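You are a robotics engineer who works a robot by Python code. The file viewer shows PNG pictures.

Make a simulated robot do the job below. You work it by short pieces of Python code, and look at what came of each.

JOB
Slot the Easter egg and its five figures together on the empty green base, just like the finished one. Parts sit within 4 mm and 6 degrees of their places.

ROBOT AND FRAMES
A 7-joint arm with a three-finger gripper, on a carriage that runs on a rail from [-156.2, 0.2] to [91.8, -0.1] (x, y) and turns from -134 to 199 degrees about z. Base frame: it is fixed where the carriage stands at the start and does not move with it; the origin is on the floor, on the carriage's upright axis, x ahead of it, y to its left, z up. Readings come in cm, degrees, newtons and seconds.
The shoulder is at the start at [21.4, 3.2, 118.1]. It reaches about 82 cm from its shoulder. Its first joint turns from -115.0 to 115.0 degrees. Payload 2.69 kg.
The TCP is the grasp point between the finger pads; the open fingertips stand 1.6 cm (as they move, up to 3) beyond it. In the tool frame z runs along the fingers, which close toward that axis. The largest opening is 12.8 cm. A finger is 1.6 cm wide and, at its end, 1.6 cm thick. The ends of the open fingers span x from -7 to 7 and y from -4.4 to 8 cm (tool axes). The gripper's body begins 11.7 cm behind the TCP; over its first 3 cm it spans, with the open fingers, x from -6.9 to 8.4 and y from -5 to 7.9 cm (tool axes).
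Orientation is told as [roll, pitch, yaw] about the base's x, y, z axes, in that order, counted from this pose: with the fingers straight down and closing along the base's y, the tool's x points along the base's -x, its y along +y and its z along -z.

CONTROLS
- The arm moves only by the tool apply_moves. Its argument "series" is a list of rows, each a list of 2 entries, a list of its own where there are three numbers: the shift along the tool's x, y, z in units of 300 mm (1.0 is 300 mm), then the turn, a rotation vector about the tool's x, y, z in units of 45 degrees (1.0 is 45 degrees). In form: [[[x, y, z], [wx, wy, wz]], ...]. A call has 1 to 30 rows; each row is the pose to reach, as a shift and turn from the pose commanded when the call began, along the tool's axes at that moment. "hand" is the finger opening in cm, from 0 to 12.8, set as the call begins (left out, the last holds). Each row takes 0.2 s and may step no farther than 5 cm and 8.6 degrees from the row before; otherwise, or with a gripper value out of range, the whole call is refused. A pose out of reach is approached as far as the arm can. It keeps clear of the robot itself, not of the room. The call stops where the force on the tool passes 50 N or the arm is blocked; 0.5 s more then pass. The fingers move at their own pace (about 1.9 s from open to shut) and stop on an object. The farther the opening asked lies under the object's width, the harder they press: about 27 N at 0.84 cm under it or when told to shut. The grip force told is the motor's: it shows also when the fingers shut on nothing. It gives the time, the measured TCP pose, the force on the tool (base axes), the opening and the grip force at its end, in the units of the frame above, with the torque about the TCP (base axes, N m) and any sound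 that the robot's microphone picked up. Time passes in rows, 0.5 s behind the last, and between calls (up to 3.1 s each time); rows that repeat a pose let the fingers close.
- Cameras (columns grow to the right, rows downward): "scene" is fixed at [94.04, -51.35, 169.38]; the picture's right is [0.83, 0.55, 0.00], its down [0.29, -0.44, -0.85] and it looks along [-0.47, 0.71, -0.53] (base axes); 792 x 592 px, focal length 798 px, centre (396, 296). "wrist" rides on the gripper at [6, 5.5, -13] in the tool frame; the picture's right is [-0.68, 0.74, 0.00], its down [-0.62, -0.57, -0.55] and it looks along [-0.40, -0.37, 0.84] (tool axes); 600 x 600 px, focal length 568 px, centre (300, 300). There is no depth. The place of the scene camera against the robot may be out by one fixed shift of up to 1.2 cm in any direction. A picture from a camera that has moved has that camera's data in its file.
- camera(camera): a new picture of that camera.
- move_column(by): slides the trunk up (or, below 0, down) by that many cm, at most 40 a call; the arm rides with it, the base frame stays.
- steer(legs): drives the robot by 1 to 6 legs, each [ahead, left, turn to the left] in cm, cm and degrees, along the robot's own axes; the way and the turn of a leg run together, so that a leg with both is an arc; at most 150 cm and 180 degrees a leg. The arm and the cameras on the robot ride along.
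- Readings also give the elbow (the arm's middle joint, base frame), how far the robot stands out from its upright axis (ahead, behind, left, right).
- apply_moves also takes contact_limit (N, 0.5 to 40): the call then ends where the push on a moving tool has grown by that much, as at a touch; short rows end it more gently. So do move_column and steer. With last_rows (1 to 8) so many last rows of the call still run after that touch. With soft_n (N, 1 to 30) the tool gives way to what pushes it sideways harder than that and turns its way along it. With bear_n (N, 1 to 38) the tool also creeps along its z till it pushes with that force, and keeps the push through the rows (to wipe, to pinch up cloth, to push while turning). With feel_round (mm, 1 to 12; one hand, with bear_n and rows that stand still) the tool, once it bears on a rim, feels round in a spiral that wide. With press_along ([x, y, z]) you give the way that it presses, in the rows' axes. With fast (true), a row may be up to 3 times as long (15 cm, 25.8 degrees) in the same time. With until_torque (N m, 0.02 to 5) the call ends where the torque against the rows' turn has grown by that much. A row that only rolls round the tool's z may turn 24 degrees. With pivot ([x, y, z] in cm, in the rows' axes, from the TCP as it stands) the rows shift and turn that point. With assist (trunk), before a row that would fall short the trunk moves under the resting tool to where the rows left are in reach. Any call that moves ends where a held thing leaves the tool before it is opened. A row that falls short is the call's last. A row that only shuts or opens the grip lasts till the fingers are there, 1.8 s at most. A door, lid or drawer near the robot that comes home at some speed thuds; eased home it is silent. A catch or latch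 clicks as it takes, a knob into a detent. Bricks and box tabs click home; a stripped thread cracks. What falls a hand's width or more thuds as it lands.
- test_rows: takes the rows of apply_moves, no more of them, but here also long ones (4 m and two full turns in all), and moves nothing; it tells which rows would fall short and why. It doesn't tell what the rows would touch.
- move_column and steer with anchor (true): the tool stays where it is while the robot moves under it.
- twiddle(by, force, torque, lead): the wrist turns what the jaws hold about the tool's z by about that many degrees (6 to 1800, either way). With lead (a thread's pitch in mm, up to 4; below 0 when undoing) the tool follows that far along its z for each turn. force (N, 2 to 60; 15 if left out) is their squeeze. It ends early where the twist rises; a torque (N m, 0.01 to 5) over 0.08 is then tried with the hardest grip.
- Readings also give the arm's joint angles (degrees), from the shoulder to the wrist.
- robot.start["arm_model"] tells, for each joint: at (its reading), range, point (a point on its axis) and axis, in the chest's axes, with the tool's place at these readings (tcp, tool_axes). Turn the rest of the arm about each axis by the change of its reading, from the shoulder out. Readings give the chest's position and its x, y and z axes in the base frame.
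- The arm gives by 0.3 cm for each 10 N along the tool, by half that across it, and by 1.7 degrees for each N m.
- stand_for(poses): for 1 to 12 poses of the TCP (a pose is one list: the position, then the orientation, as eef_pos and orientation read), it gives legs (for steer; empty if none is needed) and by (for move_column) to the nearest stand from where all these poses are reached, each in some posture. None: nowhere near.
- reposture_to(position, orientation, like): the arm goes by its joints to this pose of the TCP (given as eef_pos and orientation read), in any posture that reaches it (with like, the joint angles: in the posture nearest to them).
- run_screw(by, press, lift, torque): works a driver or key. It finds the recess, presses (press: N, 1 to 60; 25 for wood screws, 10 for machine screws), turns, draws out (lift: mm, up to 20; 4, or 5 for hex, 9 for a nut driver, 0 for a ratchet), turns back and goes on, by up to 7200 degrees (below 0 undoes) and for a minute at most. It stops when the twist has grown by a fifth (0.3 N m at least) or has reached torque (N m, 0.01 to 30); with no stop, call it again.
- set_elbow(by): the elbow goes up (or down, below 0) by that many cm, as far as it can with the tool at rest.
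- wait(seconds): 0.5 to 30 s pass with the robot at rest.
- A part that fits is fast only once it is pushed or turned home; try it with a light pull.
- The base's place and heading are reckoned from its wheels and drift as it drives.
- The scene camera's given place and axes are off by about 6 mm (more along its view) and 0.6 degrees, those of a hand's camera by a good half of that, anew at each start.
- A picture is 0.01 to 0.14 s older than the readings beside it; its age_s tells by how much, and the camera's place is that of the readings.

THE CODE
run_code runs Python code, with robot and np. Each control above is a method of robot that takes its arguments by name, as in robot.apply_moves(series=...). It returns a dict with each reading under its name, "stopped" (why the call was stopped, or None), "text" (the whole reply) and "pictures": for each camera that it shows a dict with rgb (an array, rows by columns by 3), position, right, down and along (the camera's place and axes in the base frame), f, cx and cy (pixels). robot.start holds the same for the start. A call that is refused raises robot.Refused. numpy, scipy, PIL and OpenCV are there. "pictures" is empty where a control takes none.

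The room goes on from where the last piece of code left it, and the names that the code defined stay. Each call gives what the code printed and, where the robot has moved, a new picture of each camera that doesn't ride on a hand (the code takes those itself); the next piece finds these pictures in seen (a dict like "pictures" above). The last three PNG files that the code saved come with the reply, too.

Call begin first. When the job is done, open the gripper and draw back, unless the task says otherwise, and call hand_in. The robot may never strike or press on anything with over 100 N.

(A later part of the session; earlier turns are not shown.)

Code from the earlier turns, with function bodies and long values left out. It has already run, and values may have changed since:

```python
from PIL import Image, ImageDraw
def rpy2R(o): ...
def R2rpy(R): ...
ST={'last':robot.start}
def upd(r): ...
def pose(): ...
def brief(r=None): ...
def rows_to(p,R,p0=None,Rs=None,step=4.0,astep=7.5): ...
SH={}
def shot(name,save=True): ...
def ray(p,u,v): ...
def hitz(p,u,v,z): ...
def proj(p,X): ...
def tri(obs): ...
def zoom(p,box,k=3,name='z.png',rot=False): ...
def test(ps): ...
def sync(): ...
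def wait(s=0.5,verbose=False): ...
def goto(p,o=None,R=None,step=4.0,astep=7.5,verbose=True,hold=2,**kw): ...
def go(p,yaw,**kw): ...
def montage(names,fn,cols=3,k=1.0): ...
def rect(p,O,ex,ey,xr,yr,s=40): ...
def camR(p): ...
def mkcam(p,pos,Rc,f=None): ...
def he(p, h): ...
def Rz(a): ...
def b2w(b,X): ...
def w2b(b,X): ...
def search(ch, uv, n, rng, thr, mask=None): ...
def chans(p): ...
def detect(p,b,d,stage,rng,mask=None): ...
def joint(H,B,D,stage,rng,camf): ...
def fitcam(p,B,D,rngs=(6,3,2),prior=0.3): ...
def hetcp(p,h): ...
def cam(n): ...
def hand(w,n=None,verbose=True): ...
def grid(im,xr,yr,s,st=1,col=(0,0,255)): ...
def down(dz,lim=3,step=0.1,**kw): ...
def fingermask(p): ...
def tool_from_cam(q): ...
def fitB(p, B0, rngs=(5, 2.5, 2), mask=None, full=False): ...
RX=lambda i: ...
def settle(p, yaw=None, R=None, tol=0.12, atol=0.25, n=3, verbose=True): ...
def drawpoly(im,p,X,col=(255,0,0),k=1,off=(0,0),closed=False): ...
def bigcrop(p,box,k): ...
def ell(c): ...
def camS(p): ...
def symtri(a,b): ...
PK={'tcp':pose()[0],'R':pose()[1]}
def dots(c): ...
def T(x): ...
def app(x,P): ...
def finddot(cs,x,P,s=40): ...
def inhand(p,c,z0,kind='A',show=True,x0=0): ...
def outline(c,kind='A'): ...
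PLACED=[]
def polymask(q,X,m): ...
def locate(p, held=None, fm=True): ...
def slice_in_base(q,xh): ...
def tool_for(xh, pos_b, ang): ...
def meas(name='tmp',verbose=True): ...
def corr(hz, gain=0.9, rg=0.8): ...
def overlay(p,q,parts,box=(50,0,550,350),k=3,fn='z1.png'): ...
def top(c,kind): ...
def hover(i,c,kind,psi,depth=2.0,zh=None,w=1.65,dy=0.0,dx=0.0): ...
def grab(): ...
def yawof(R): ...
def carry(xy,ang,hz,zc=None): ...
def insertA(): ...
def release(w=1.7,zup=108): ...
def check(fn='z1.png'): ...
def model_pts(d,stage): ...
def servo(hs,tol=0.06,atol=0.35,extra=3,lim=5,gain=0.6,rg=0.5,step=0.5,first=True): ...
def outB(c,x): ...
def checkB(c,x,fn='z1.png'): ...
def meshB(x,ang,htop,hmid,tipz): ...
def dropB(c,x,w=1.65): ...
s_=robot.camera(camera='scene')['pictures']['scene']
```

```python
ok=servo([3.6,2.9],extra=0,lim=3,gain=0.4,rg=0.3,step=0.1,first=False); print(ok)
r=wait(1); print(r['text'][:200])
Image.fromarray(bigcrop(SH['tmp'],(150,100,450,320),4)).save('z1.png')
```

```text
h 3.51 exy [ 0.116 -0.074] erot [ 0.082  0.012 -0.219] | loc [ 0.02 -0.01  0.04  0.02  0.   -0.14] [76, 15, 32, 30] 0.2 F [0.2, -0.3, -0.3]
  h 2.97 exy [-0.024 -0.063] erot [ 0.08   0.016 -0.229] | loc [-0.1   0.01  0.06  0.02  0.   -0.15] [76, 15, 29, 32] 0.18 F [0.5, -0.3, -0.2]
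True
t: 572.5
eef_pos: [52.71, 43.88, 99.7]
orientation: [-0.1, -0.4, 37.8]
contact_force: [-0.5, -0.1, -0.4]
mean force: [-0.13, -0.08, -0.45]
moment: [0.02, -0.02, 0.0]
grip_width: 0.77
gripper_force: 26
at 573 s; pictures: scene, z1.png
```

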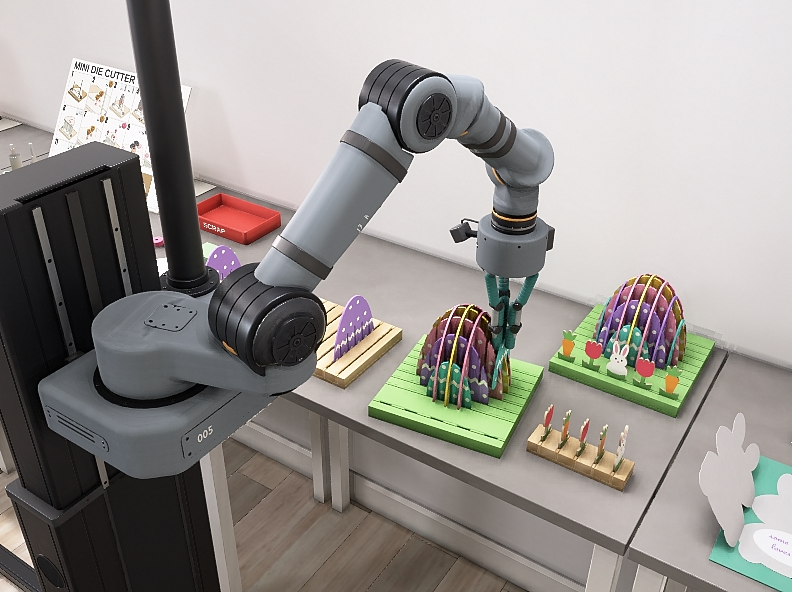

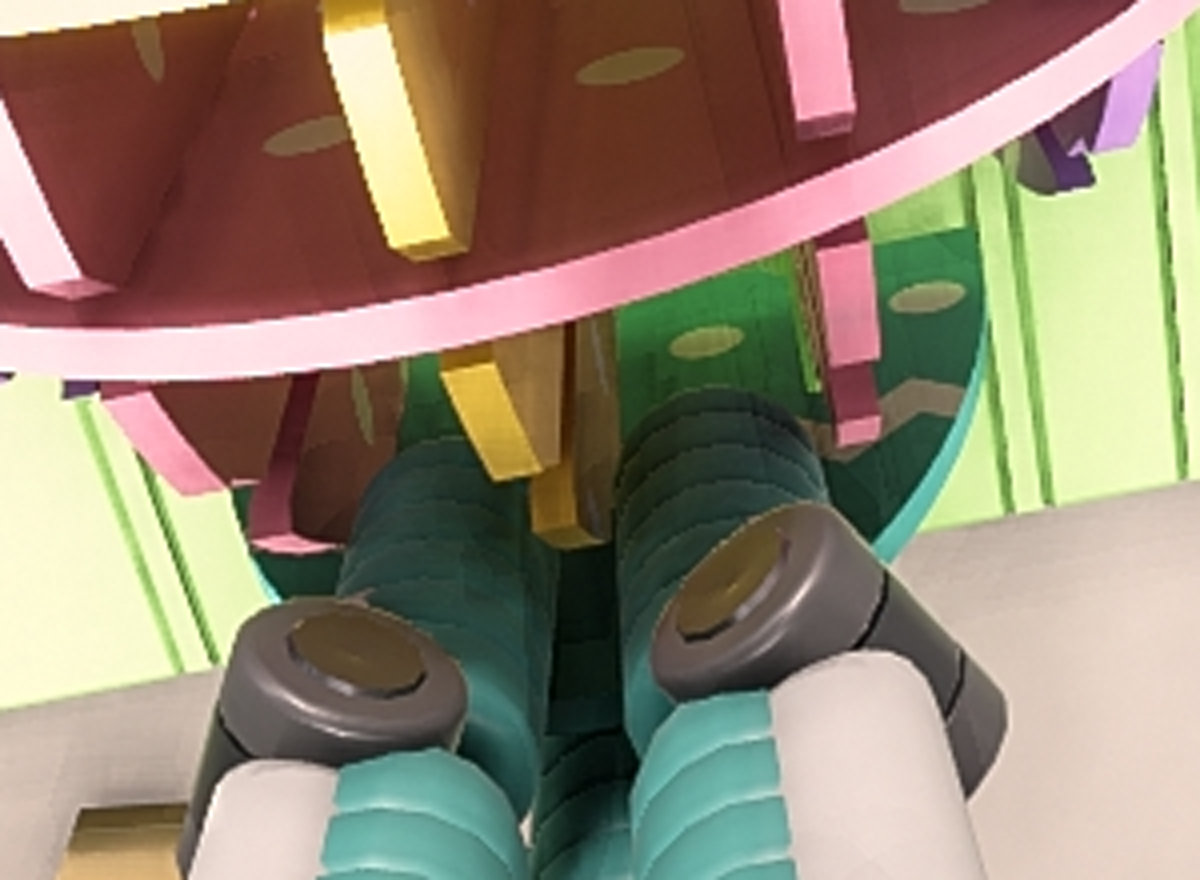

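```python
r=hand(1.15,n=5); PLACED.append(outB('teal',6.3))
r=down(-3,lim=5,step=0.25); checkB('teal',6.3)
s_=robot.camera(camera='scene')['pictures']['scene']; zoom(s_,(410,260,550,420),6,'z2.png')
```

```text
t 573.7 pos [52.71, 43.87, 99.71] ori [-0.1, -0.4, 37.8] F [0.7, -0.2, -0.3] M [-0.01, 0.01, -0.04] w 1.15 gf 0.0 stop None
t 576.6 pos [52.51, 43.93, 102.79] ori [-0.1, -0.4, 37.8] F [-0.6, -0.2, 0.2] M [-0.04, 0.01, 0.01] w 1.15 gf 0.1 stop None
[ 0.009  0.006 -0.07   0.037  0.007 -0.12 ] [91, 18, 51, 49] 0.2188693870401276
at 577 s; pictures: scene, z1.png, z2.png
```

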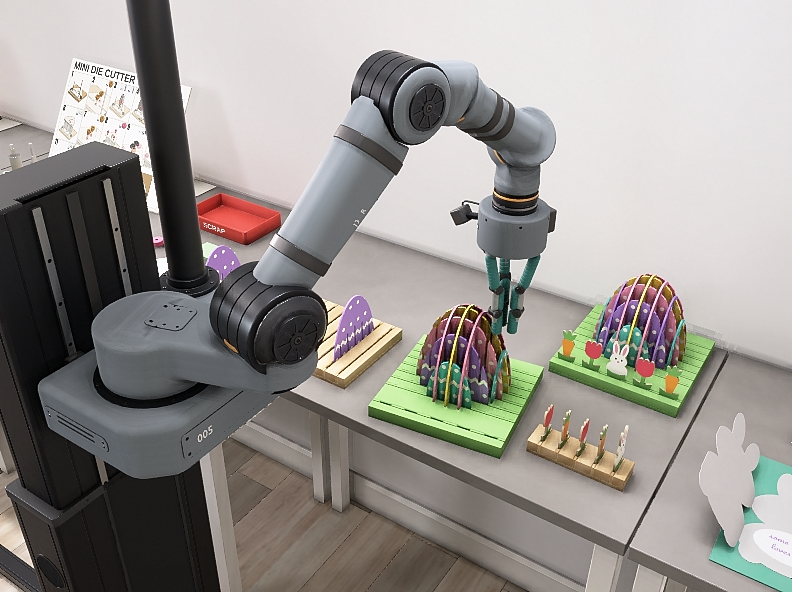

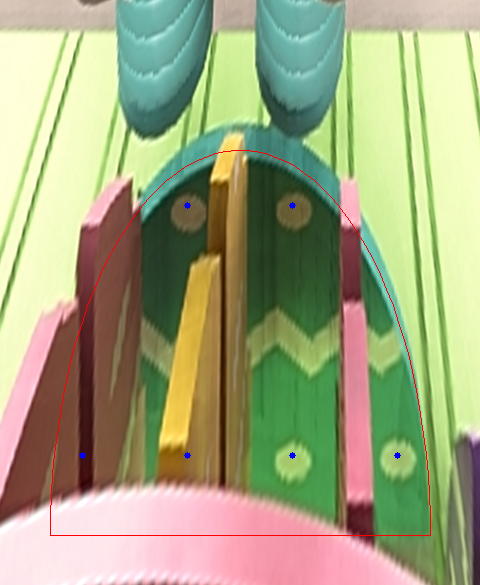

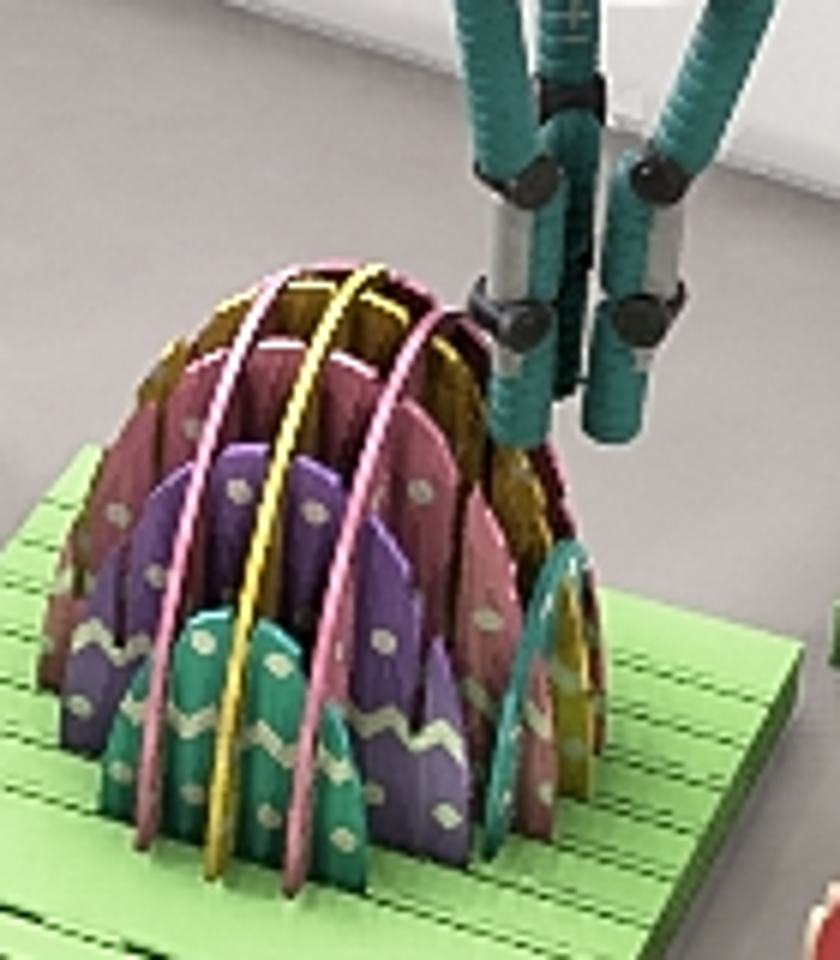

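```python
hover(8,'teal','B',30,depth=1.6,w=1.7)
if grab():
    pt,Rt=tool_for(PK['xh'],[-6.3,0,9.4],90); print(pt,R2rpy(Rt))
    test([[24,41.5,112.3,0,0,124],[pt[0],pt[1],112.3,0,0,217.9],[pt[0],pt[1],99,0,0,217.9]])
```

```text
t 585.8 pos [7.58, 40.9, 97.83] ori [0.0, 0.0, 29.8] F [0.1, 1.0, -0.8] M [0.01, -0.03, 0.04] w 1.64 gf 0.1 stop None
t 588.4 pos [7.63, 40.97, 95.27] ori [0.0, 0.0, 29.8] F [0.4, -0.4, -0.2] M [-0.02, -0.01, -0.02] w 1.64 gf 0.1 stop None
t 590.0 pos [7.64, 40.94, 95.25] ori [-0.1, -0.3, 30.3] F [1.6, -0.3, -0.7] M [0.06, -0.12, -0.03] w 0.84 gf 27.2 stop None
t 592.4 pos [7.48, 40.88, 97.83] ori [-0.2, -0.1, 30.3] F [-0.1, -0.5, -0.4] M [0.0, 0.0, 0.02] w 0.73 gf 27.2 stop None
t 594.6 pos [7.46, 40.96, 112.11] ori [-0.2, -0.1, 30.4] F [-0.5, -0.4, -0.8] M [-0.05, 0.02, 0.01] w 0.73 gf 27.0 stop None
inhand teal dots 4 x [-0.056  0.271 -9.064 -0.19  -0.086 -0.004] rms px 0.03
[ 40.743  42.303 106.316] [  -0.02    -0.208 -142.117]
[np.float64(40.74310481264281), np.float64(42.30284390690024), 99, 0, 0, 217.9] -> would fall short: row 3 (row 3: joint 4, 7 at its end (1 is at the shoulder); short by 12.4 cm and 1.0 degrees; another posture of the arm reaches the last pose; with assist the robot looks for a place from which the rows are in reach)
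at 595 s; pictures: scene, hv.png, ih.png
```

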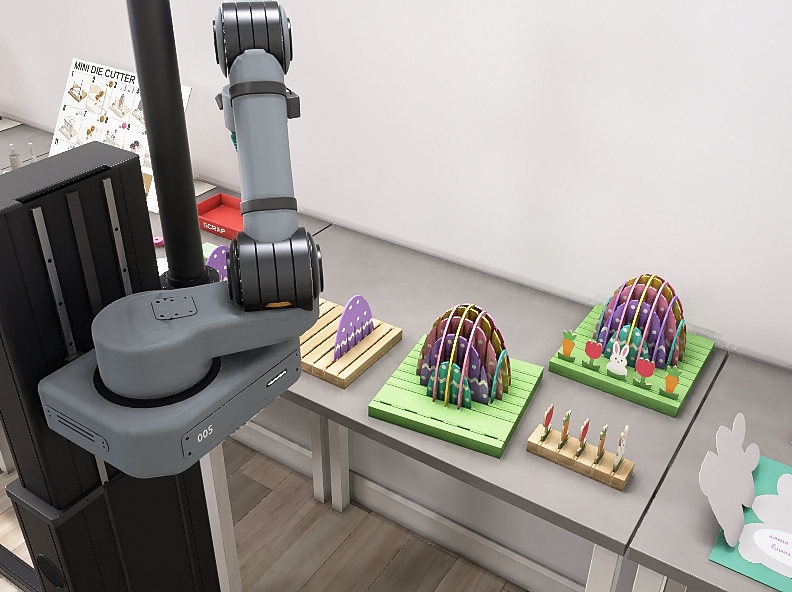

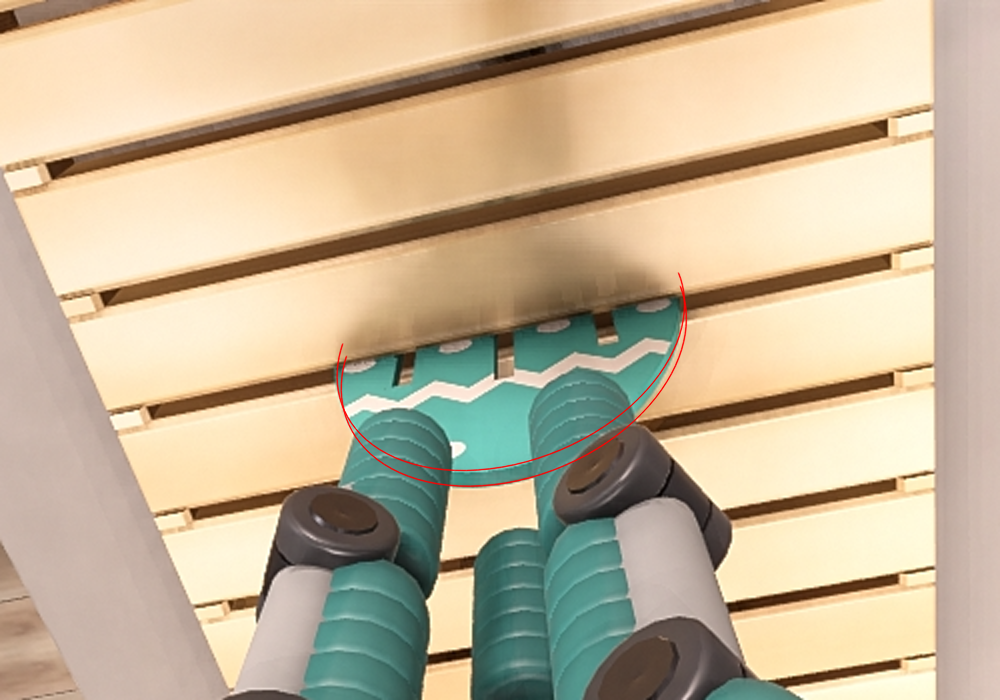

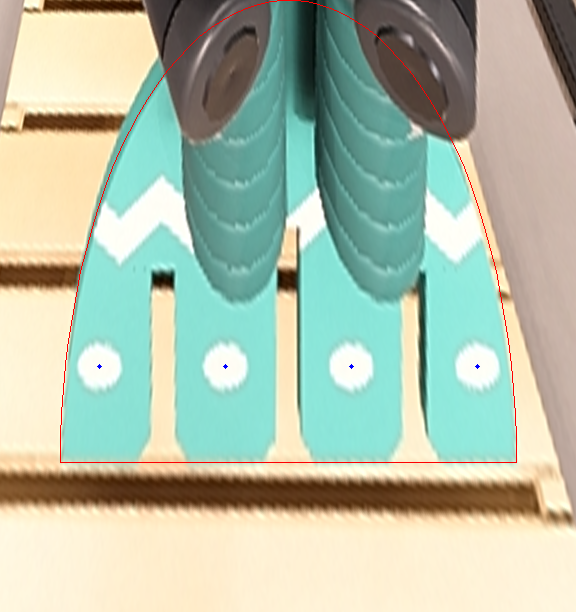

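```python
r=go([24,41.5,112.4],124,step=2.5,astep=6)
test([[pt[0],pt[1],112.3,0,0,217.9],[pt[0],pt[1],106,0,0,217.9],[pt[0],pt[1],99,0,0,217.9]])
print(r['joint angles'])
```

```text
t 598.4 pos [23.9, 41.46, 112.2] ori [-0.2, 0.2, 124.3] F [-0.2, -1.0, -0.6] M [-0.03, -0.03, 0.01] w 0.73 gf 27.0 stop None
[np.float64(40.74310481264281), np.float64(42.30284390690024), 99, 0, 0, 217.9] -> every row is in reach
[-39.5, -75.0, 16.9, 94.9, -23.3, 80.9, -32.7]
at 598 s; pictures: scene
```

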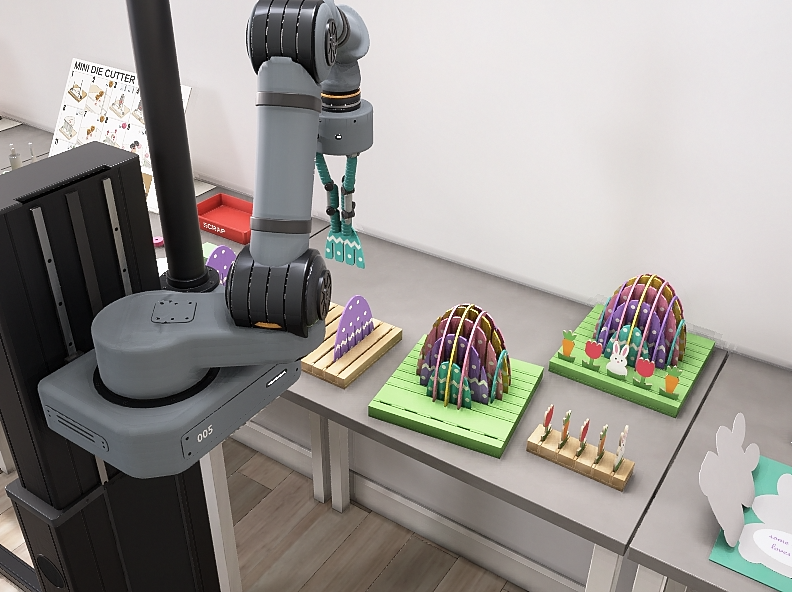

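```python
ok=meshB(-6.3,90,8.0,3.85,10.4); print(ok, ST['last']['joint angles'])
Image.fromarray(bigcrop(SH['tmp'],(0,0,600,450),2)).save('z1.png')
```

```text
t 605.6 pos [40.61, 42.3, 105.98] ori [0.2, 0.0, -141.9] F [-0.7, -0.3, 0.3] M [-0.03, 0.01, -0.01] w 0.73 gf 26.9 stop None
inhand teal dots 4 x [-0.055  0.273 -9.046 -0.179 -0.121 -0.077] rms px 0.05
  h 9.19 exy [-0.157 -0.13 ] erot [-0.073 -0.261  0.079] | loc [-0.05 -0.15  0.11 -0.02  0.02 -0.07] [61, 12, 41, 38] 0.29 F [-0.7, -0.3, 0.3]
  h 8.76 exy [ 0.036 -0.052] erot [-0.114 -0.182  0.038] | loc [-0.08 -0.08 -0.   -0.01  0.01 -0.01] [63, 12, 33, 33] 0.24 F [0.1, 0.6, 0.4]
  h 8.38 exy [ 0.018 -0.048] erot [-0.111 -0.178  0.057] | loc [-0.15 -0.16 -0.04 -0.01  0.01  0.01] [65, 12, 31, 31] 0.25 F [0.0, 0.9, -0.2]
  h 7.34 exy [-0.013  0.058] erot [-0.112 -0.18   0.113] | loc [ 0.01  0.01 -0.01 -0.01  0.01  0.07] [60, 12, 29, 30] 0.21 F [0.1, 0.3, -0.1]
  h 6.40 exy [-0.057  0.022] erot [-0.077 -0.262  0.073] | loc [-0.01 -0.06  0.02 -0.03  0.01  0.03] [61, 12, 30, 29] 0.26 F [0.8, -0.1, 0.3]
  h 5.29 exy [-0.012 -0.059] erot [-0.127 -0.172  0.081] | loc [-0.11 -0.14 -0.   -0.03  0.02  0.04] [65, 12, 30, 28] 0.28 F [0.3, -0.6, -0.7]
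  h 4.34 exy [ 0.042 -0.025] erot [-0.086 -0.259  0.171] | loc [-0.09 -0.07  0.04 -0.04  0.02  0.13] [61, 12, 29, 29] 0.26 F [0.0, -0.5, 0.5]
True [-20.5, -69.5, 30.0, 102.5, -14.8, 55.7, -142.9]
at 613 s; pictures: scene, ih.png, z1.png
```

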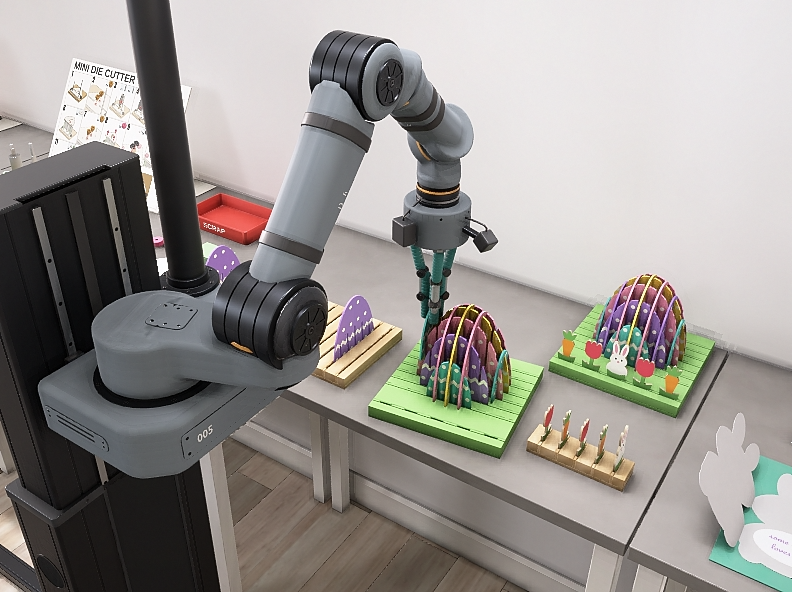

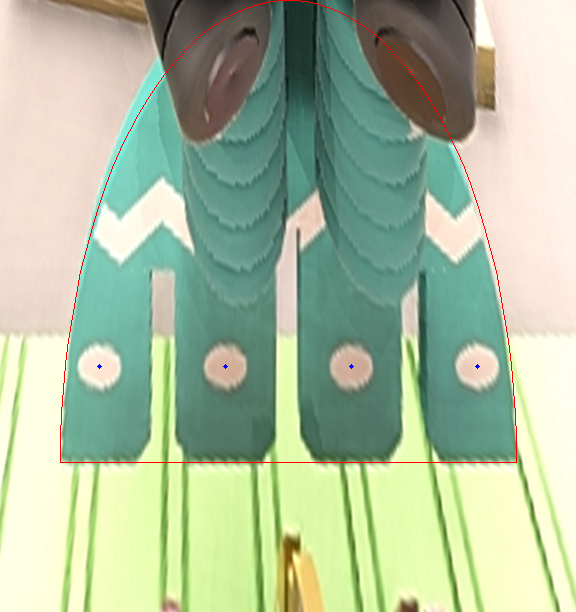

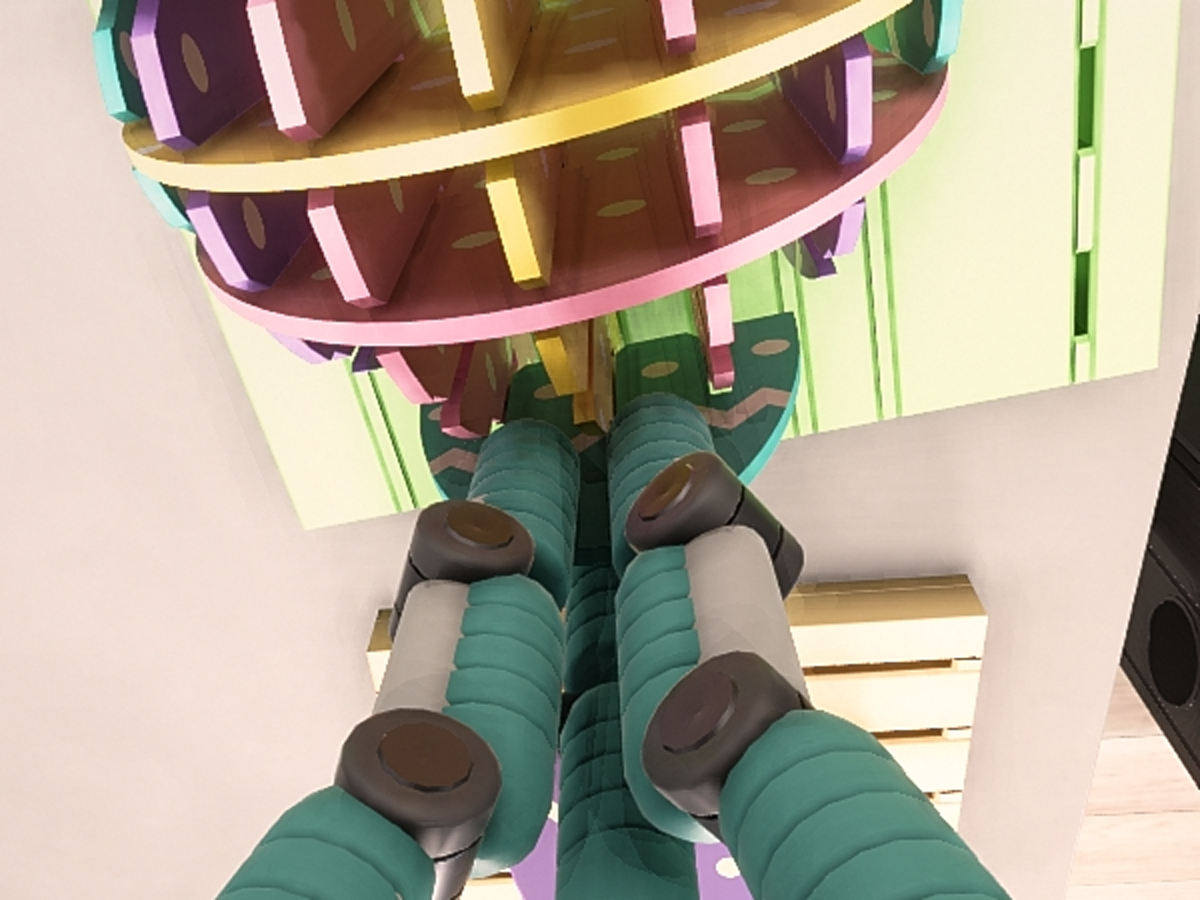

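```python
ok=servo([3.6,2.95],extra=0,lim=3,gain=0.4,rg=0.3,step=0.1,first=False); print(ok)
if ok:
    r=hand(1.15,n=5); PLACED.append(outB('teal',-6.3))
    r=down(-3,lim=5,step=0.25); checkB('teal',-6.3)
    hover(1,'purple','B',30,depth=1.6,w=1.7)
```

```text
h 3.54 exy [0.064 0.043] erot [-0.154 -0.169  0.1  ] | loc [ 0.01 -0.08 -0.04 -0.06  0.02  0.05] [56, 12, 29, 28] 0.3 F [-0.2, -0.1, 0.2]
  h 2.92 exy [0.066 0.026] erot [-0.142 -0.166  0.05 ] | loc [-0.11 -0.01 -0.13 -0.04  0.02  0.  ] [47, 12, 27, 27] 0.34 F [0.2, -0.3, 0.0]
True
t 618.2 pos [40.89, 42.37, 99.94] ori [0.0, -0.7, -142.0] F [-0.1, 0.1, 0.1] M [-0.02, 0.0, -0.01] w 1.15 gf 0.1 stop None
t 621.0 pos [40.72, 42.3, 102.82] ori [0.0, -0.7, -142.0] F [0.1, -0.4, 0.3] M [0.04, 0.01, 0.0] w 1.15 gf 0.0 stop None
[ 0.04  -0.027 -0.064 -0.043  0.007  0.018] [73, 12, 43, 43] 0.2311174019487674
t 632.7 pos [25.93, 40.84, 101.47] ori [-0.1, 0.0, 30.2] F [-0.5, -0.2, 0.5] M [0.02, -0.02, -0.01] w 1.63 gf 0.1 stop None
at 633 s; pictures: scene, z1.png, hv.png
```

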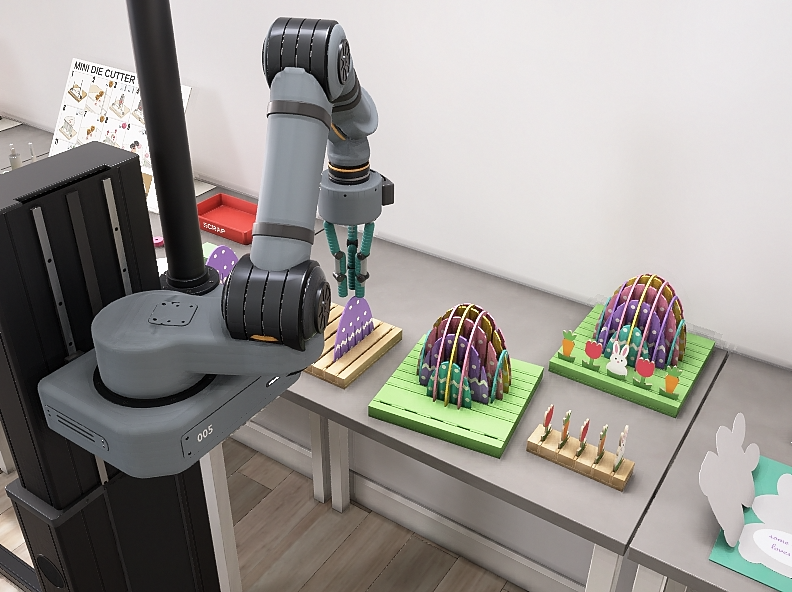

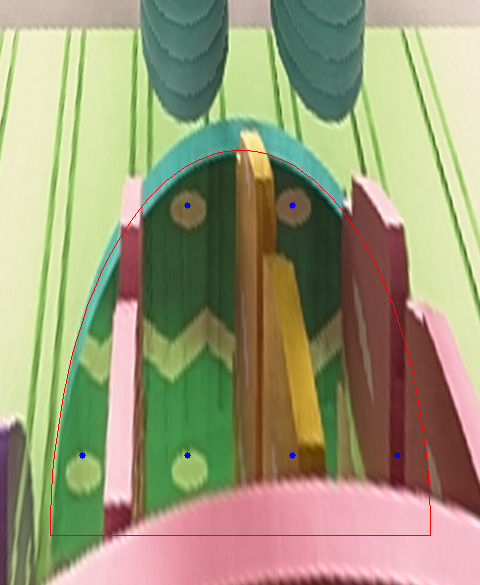

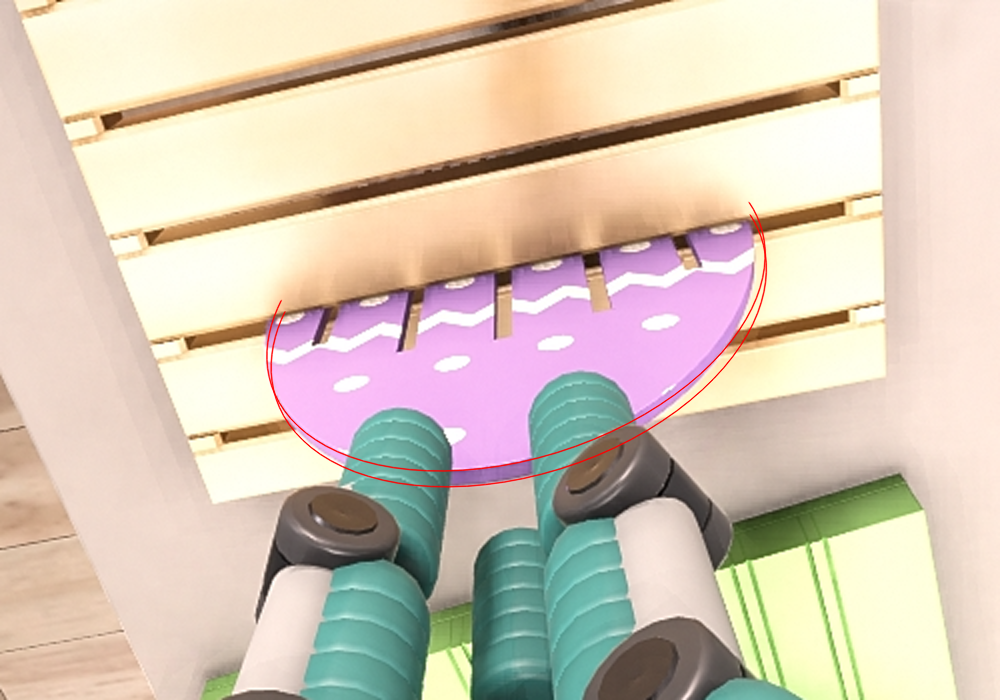

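```python
if grab(): print(meshB(4.2,-90,11.8,5.7,13.4))
Image.fromarray(bigcrop(SH['tmp'],(0,0,600,450),2)).save('z1.png')
```

```text
t 635.1 pos [26.01, 40.83, 99.34] ori [-0.1, 0.0, 30.2] F [-0.4, 0.2, -0.1] M [-0.03, -0.02, -0.02] w 1.63 gf 0.0 stop None
t 635.8 pos [25.65, 41.07, 99.34] ori [0.0, -0.1, 30.3] F [-0.5, 0.7, -0.4] M [-0.01, 0.0, -0.01] w 1.63 gf 0.1 stop None
t 637.4 pos [25.68, 41.07, 99.32] ori [-0.2, -0.2, 30.3] F [0.8, 0.4, -0.2] M [-0.01, -0.04, -0.03] w 0.75 gf 26.8 stop None
t 639.8 pos [25.94, 40.99, 101.84] ori [0.0, -0.1, 30.4] F [-0.3, 0.6, -0.3] M [0.0, -0.03, 0.03] w 0.75 gf 26.6 stop None
t 642.1 pos [25.82, 40.98, 116.27] ori [-0.1, -0.1, 30.4] F [-0.7, 0.3, -0.6] M [0.0, 0.0, 0.01] w 0.75 gf 27.1 stop None
inhand purple dots 8 x [  0.036   0.236 -13.112  -0.543  -0.198  -0.006] rms px 0.04
t 647.0 pos [50.43, 43.49, 114.08] ori [-0.2, -0.7, 37.9] F [-0.5, -0.5, 0.5] M [0.0, -0.01, 0.02] w 0.75 gf 27.0 stop None
inhand purple dots 8 x [  0.036   0.236 -13.1    -0.522  -0.186  -0.034] rms px 0.04
  h 12.98 exy [0.072 0.012] erot [-0.008 -0.184  0.011] | loc [ 0.1   0.1  -0.15  0.    0.    0.03] [61, 15, 24, 24] 0.2 F [-0.5, -0.5, 0.5]
  h 12.51 exy [0.005 0.112] erot [-0.006 -0.184  0.01 ] | loc [ 0.06 -0.02 -0.14  0.    0.    0.02] [62, 15, 23, 24] 0.16 F [0.7, -0.6, -0.7]
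  h 12.15 exy [0.074 0.053] erot [-0.006 -0.184 -0.002] | loc [ 0.13  0.13 -0.06  0.    0.    0.01] [64, 15, 22, 23] 0.17 F [0.4, -0.1, -0.4]
  h 10.97 exy [-0.058 -0.018] erot [-0.004 -0.182  0.014] | loc [-0.    0.1  -0.13  0.    0.    0.03] [67, 15, 22, 22] 0.19 F [-1.2, -0.5, 0.2]
  h 9.79 exy [-0.053 -0.016] erot [-0.003 -0.184 -0.046] | loc [ 0.15  0.06 -0.05  0.01  0.   -0.03] [70, 15, 22, 20] 0.14 F [0.2, 0.2, -0.3]
  h 8.63 exy [-0.006 -0.016] erot [-0.002 -0.184 -0.042] | loc [ 0.06  0.07 -0.13  0.01  0.   -0.03] [73, 18, 20, 20] 0.15 F [0.1, 0.6, 0.0]
  h 7.26 exy [-0.003  0.005] erot [ 0.003 -0.184 -0.057] | loc [ 0.21 -0.12 -0.15  0.01  0.   -0.04] [76, 18, 18, 18] 0.15 F [-0.1, 0.3, 0.1]
  h 6.11 exy [ 0.019 -0.054] erot [ 0.016 -0.179 -0.077] | loc [ 0.09  0.12 -0.05  0.02  0.01 -0.06] [80, 21, 18, 18] 0.15 F [-0.6, 0.6, -0.4]
  h 5.19 exy [ 0.07  -0.036] erot [ 0.008 -0.184 -0.076] | loc [ 0.09  0.1  -0.14  0.02  0.   -0.06] [82, 21, 18, 18] 0.14 F [0.1, 0.5, -0.4]
  h 4.28 exy [ 0.022 -0.018] erot [ 0.012 -0.188 -0.077] | loc [ 0.09  0.09 -0.06  0.02 -0.   -0.06] [85, 21, 18, 18] 0.16 F [0.1, 0.1, 0.2]
  h 3.39 exy [0.026 0.042] erot [ 0.012 -0.187 -0.077] | loc [ 0.06  0.1  -0.08  0.02  0.   -0.06] [85, 21, 19, 19] 0.15 F [1.5, 0.3, 0.0]
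True
at 661 s; pictures: scene, ih.png, z1.png
```

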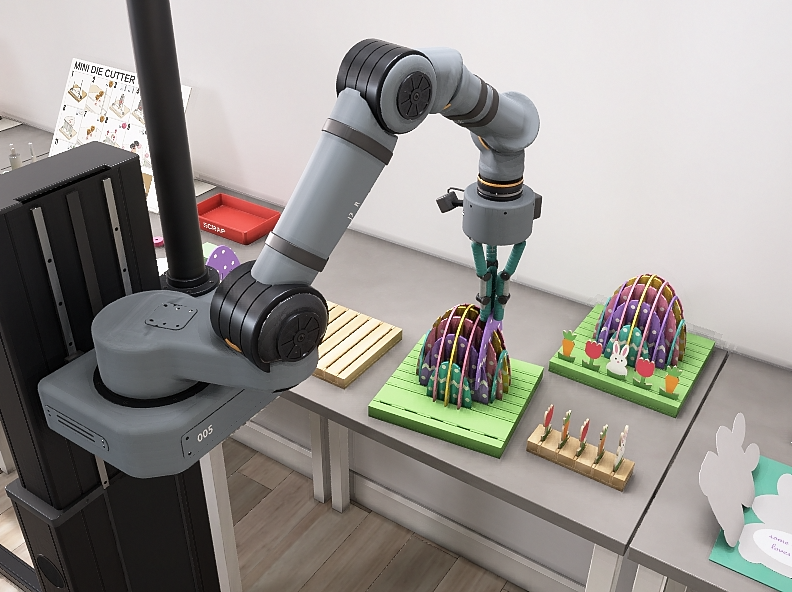

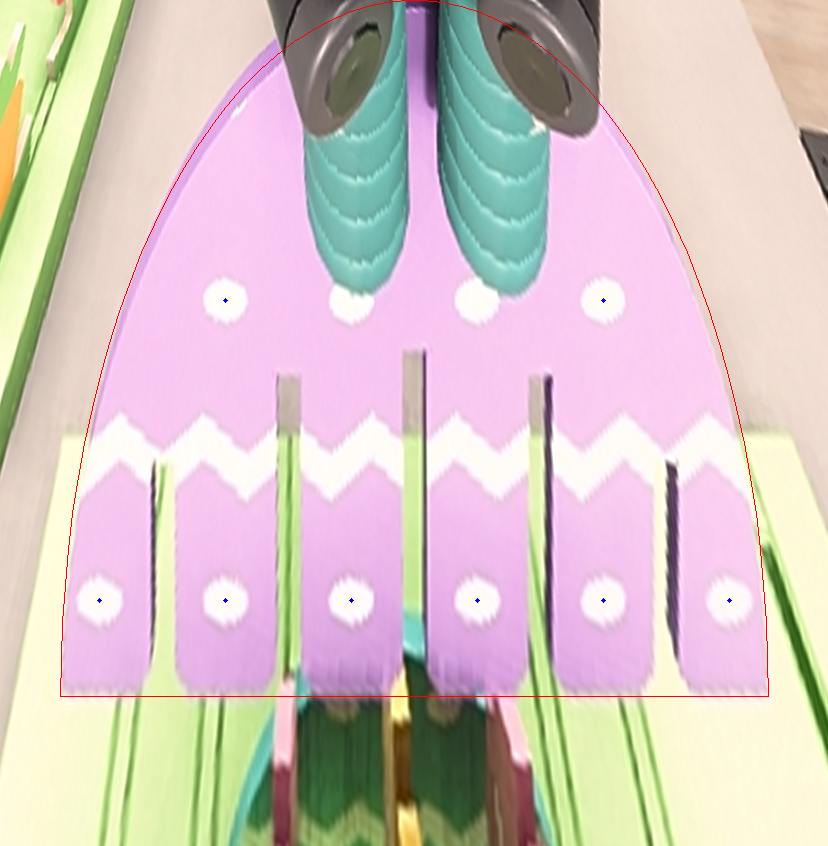

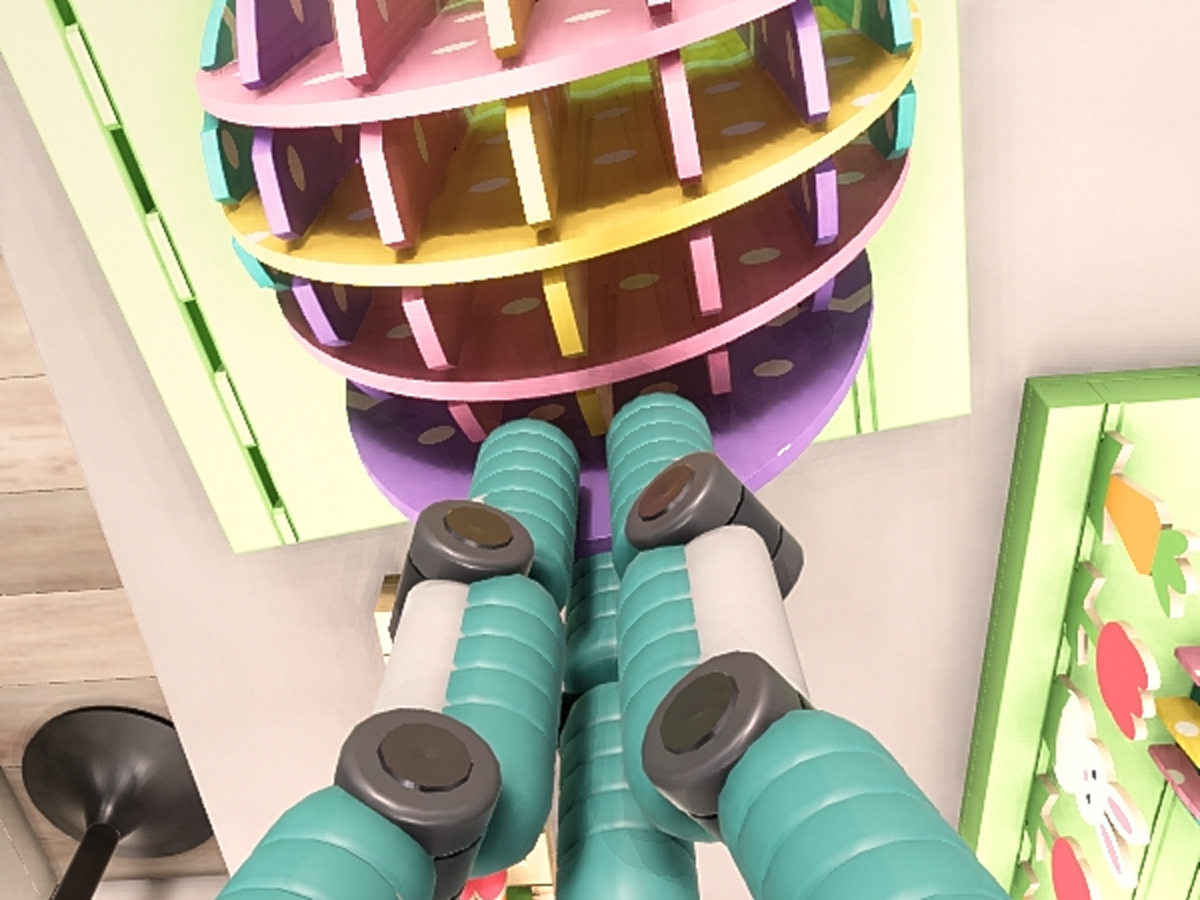

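```python
r=down(0.6,lim=3,step=0.1)
dropB('purple',4.2,w=1.2)
hover(13,'purple','B',30,depth=1.6,w=1.7)
```

```text
t 662.6 pos [50.38, 43.52, 103.68] ori [-0.3, -0.7, 37.9] F [1.1, -0.7, -0.5] M [-0.01, -0.02, 0.0] w 0.75 gf 26.6 stop None
t 664.0 pos [50.25, 43.53, 103.78] ori [-0.3, -0.7, 37.9] F [0.8, -1.3, 0.2] M [-0.03, 0.0, -0.01] w 1.19 gf 0.0 stop None
t 666.0 pos [50.41, 43.44, 106.77] ori [-0.3, -0.8, 38.0] F [0.1, -0.4, 0.3] M [0.01, -0.02, -0.02] w 1.19 gf 0.1 stop None
[-0.044  0.102 -0.14   0.08   0.006 -0.098] [106, 21, 44, 45] 0.21638848869767796
t 673.3 pos [-5.45, 41.0, 101.67] ori [0.0, -0.2, 30.2] F [0.1, 0.8, 0.2] M [0.02, 0.04, 0.04] w 1.64 gf 0.0 stop None
at 673 s; pictures: scene, z1.png, hv.png
```

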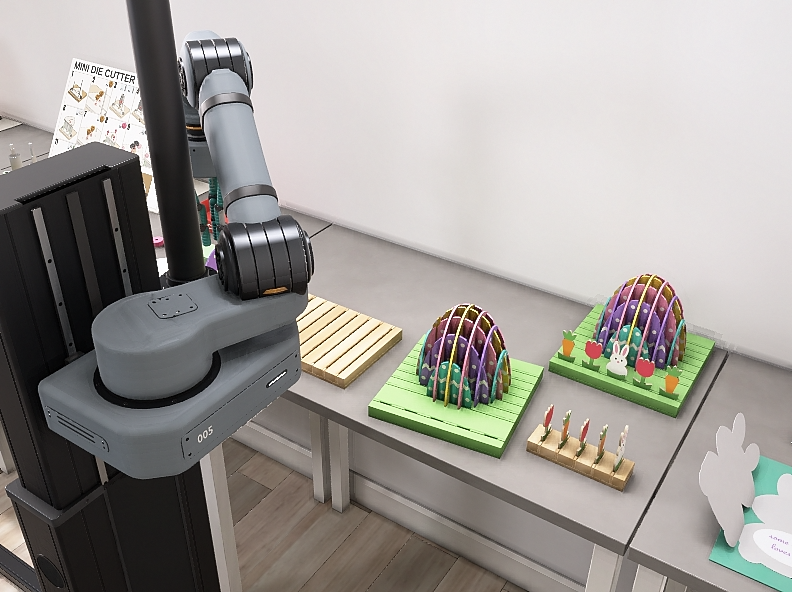

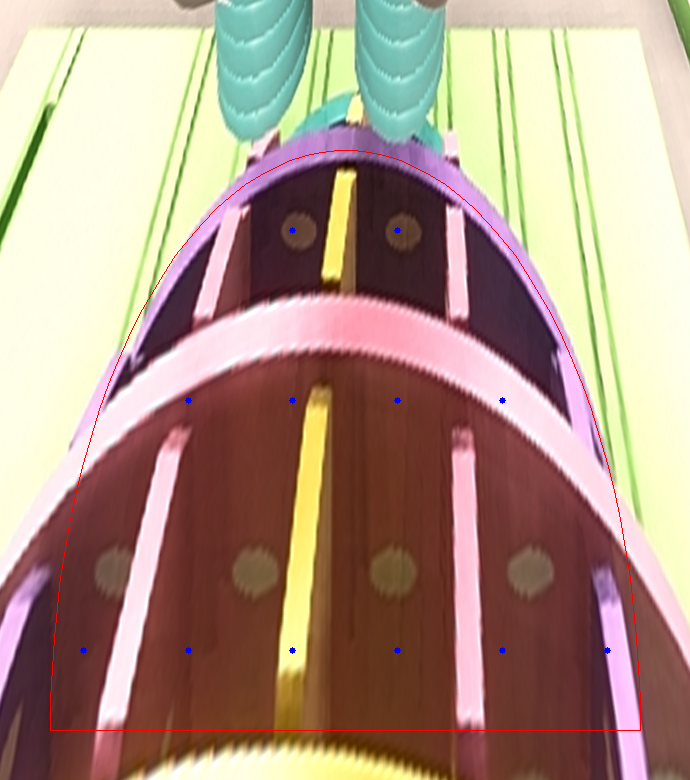

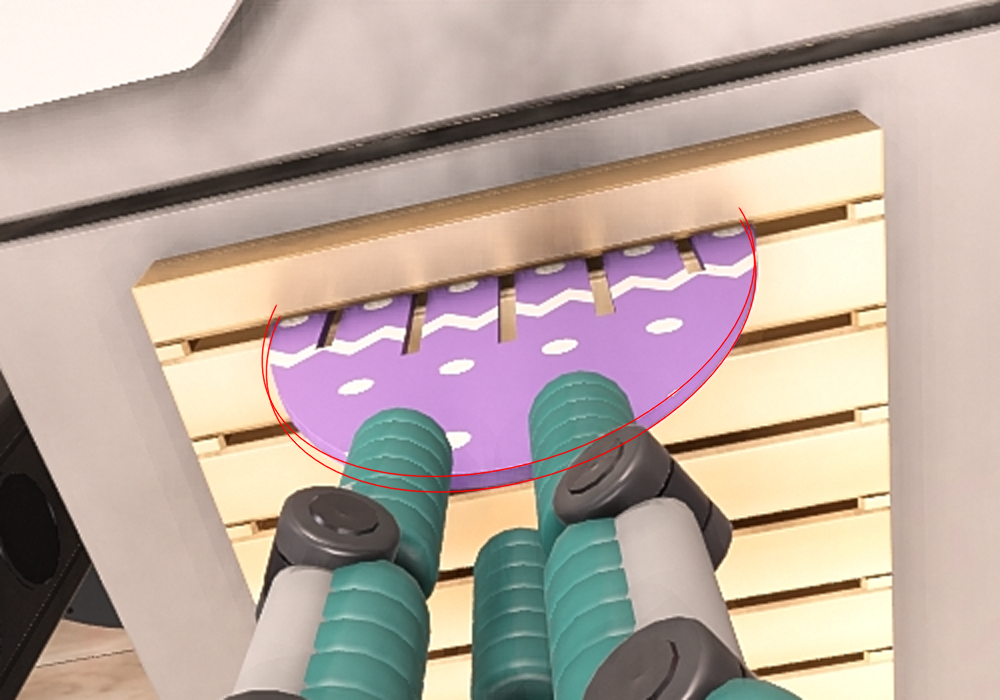

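```python
if grab(): print(meshB(-4.2,-90,11.8,5.7,13.55))
Image.fromarray(bigcrop(SH['tmp'],(0,0,600,450),2)).save('z1.png')
```

```text
t 675.8 pos [-5.45, 41.02, 99.13] ori [-0.1, 0.3, 30.3] F [0.1, -0.5, -0.1] M [0.04, 0.0, -0.02] w 1.64 gf 0.1 stop None
t 677.4 pos [-5.44, 41.08, 99.16] ori [-0.3, 0.2, 30.2] F [0.7, 0.3, -0.6] M [0.0, -0.07, -0.04] w 0.76 gf 27.1 stop None
t 679.7 pos [-5.45, 41.09, 101.57] ori [-0.2, 0.3, 30.3] F [-0.1, 0.6, -0.1] M [-0.03, -0.02, -0.01] w 0.76 gf 27.1 stop None
t 682.0 pos [-5.5, 41.07, 115.89] ori [-0.2, 0.2, 30.3] F [-0.5, 0.0, 0.6] M [-0.03, -0.03, 0.02] w 0.76 gf 26.4 stop None
inhand purple dots 8 x [  0.017   0.227 -12.908  -0.584  -0.03   -0.011] rms px 0.05
t 689.0 pos [42.0, 42.49, 113.81] ori [-0.6, -0.7, 38.2] F [0.5, 0.7, 0.2] M [0.02, 0.0, -0.01] w 0.76 gf 26.5 stop None
inhand purple dots 8 x [  0.019   0.233 -12.905  -0.543  -0.051  -0.036] rms px 0.07
  h 12.93 exy [0.058 0.01 ] erot [-0.168 -0.363  0.339] | loc [ 0.15  0.02 -0.13  0.05  0.01  0.06] [115, 15, 60, 60] 0.21 F [0.5, 0.7, 0.2]
  h 12.49 exy [0.142 0.016] erot [0.015 0.095 0.058] | loc [ 0.16 -0.02 -0.15  0.04  0.   -0.03] [118, 15, 63, 64] 0.2 F [0.4, 0.0, -1.0]
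  h 12.26 exy [ 0.035 -0.043] erot [-0.01   0.109  0.06 ] | loc [ 0.14  0.01 -0.13  0.01  0.02 -0.02] [119, 15, 65, 65] 0.21 F [-0.3, 0.2, -1.1]
  h 10.96 exy [-0.063 -0.004] erot [-0.008  0.099  0.053] | loc [ 0.23  0.04 -0.11  0.01  0.   -0.03] [120, 15, 72, 73] 0.21 F [-0.6, -0.2, -0.5]
  h 9.80 exy [ 0.002 -0.069] erot [0.011 0.1   0.043] | loc [ 0.16  0.   -0.1   0.03  0.01 -0.04] [120, 15, 75, 75] 0.2 F [0.1, -0.2, -0.7]
  h 8.48 exy [ 0.046 -0.041] erot [0.001 0.098 0.03 ] | loc [ 0.16 -0.02 -0.14  0.02  0.01 -0.05] [119, 21, 81, 81] 0.2 F [0.7, 0.3, -0.2]
  h 7.38 exy [0.084 0.072] erot [0.014 0.105 0.026] | loc [ 0.07  0.04 -0.07  0.04  0.01 -0.06] [119, 24, 86, 84] 0.2 F [0.4, -0.1, -0.5]
  h 6.03 exy [-0.022 -0.067] erot [0.011 0.124 0.025] | loc [ 0.23 -0.08 -0.09  0.03  0.03 -0.06] [118, 24, 92, 92] 0.22 F [-1.1, -0.2, 0.1]
  h 5.34 exy [-0.038  0.027] erot [0.013 0.113 0.023] | loc [ 0.07 -0.06 -0.09  0.03  0.02 -0.06] [117, 24, 92, 90] 0.22 F [0.0, -0.1, -0.3]
  h 4.59 exy [-0.009  0.01 ] erot [-0.021 -0.064  0.036] | loc [ 0.05  0.11 -0.14  0.06  0.12 -0.05] [116, 24, 92, 91] 0.2 F [-0.5, -0.1, -0.1]
  h 3.61 exy [ 0.038 -0.058] erot [0.034 0.151 0.015] | loc [ 0.12 -0.03 -0.03  0.11 -0.02 -0.07] [116, 24, 95, 94] 0.21 F [0.2, 0.1, -0.9]
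True
at 703 s; pictures: scene, ih.png, z1.png
```

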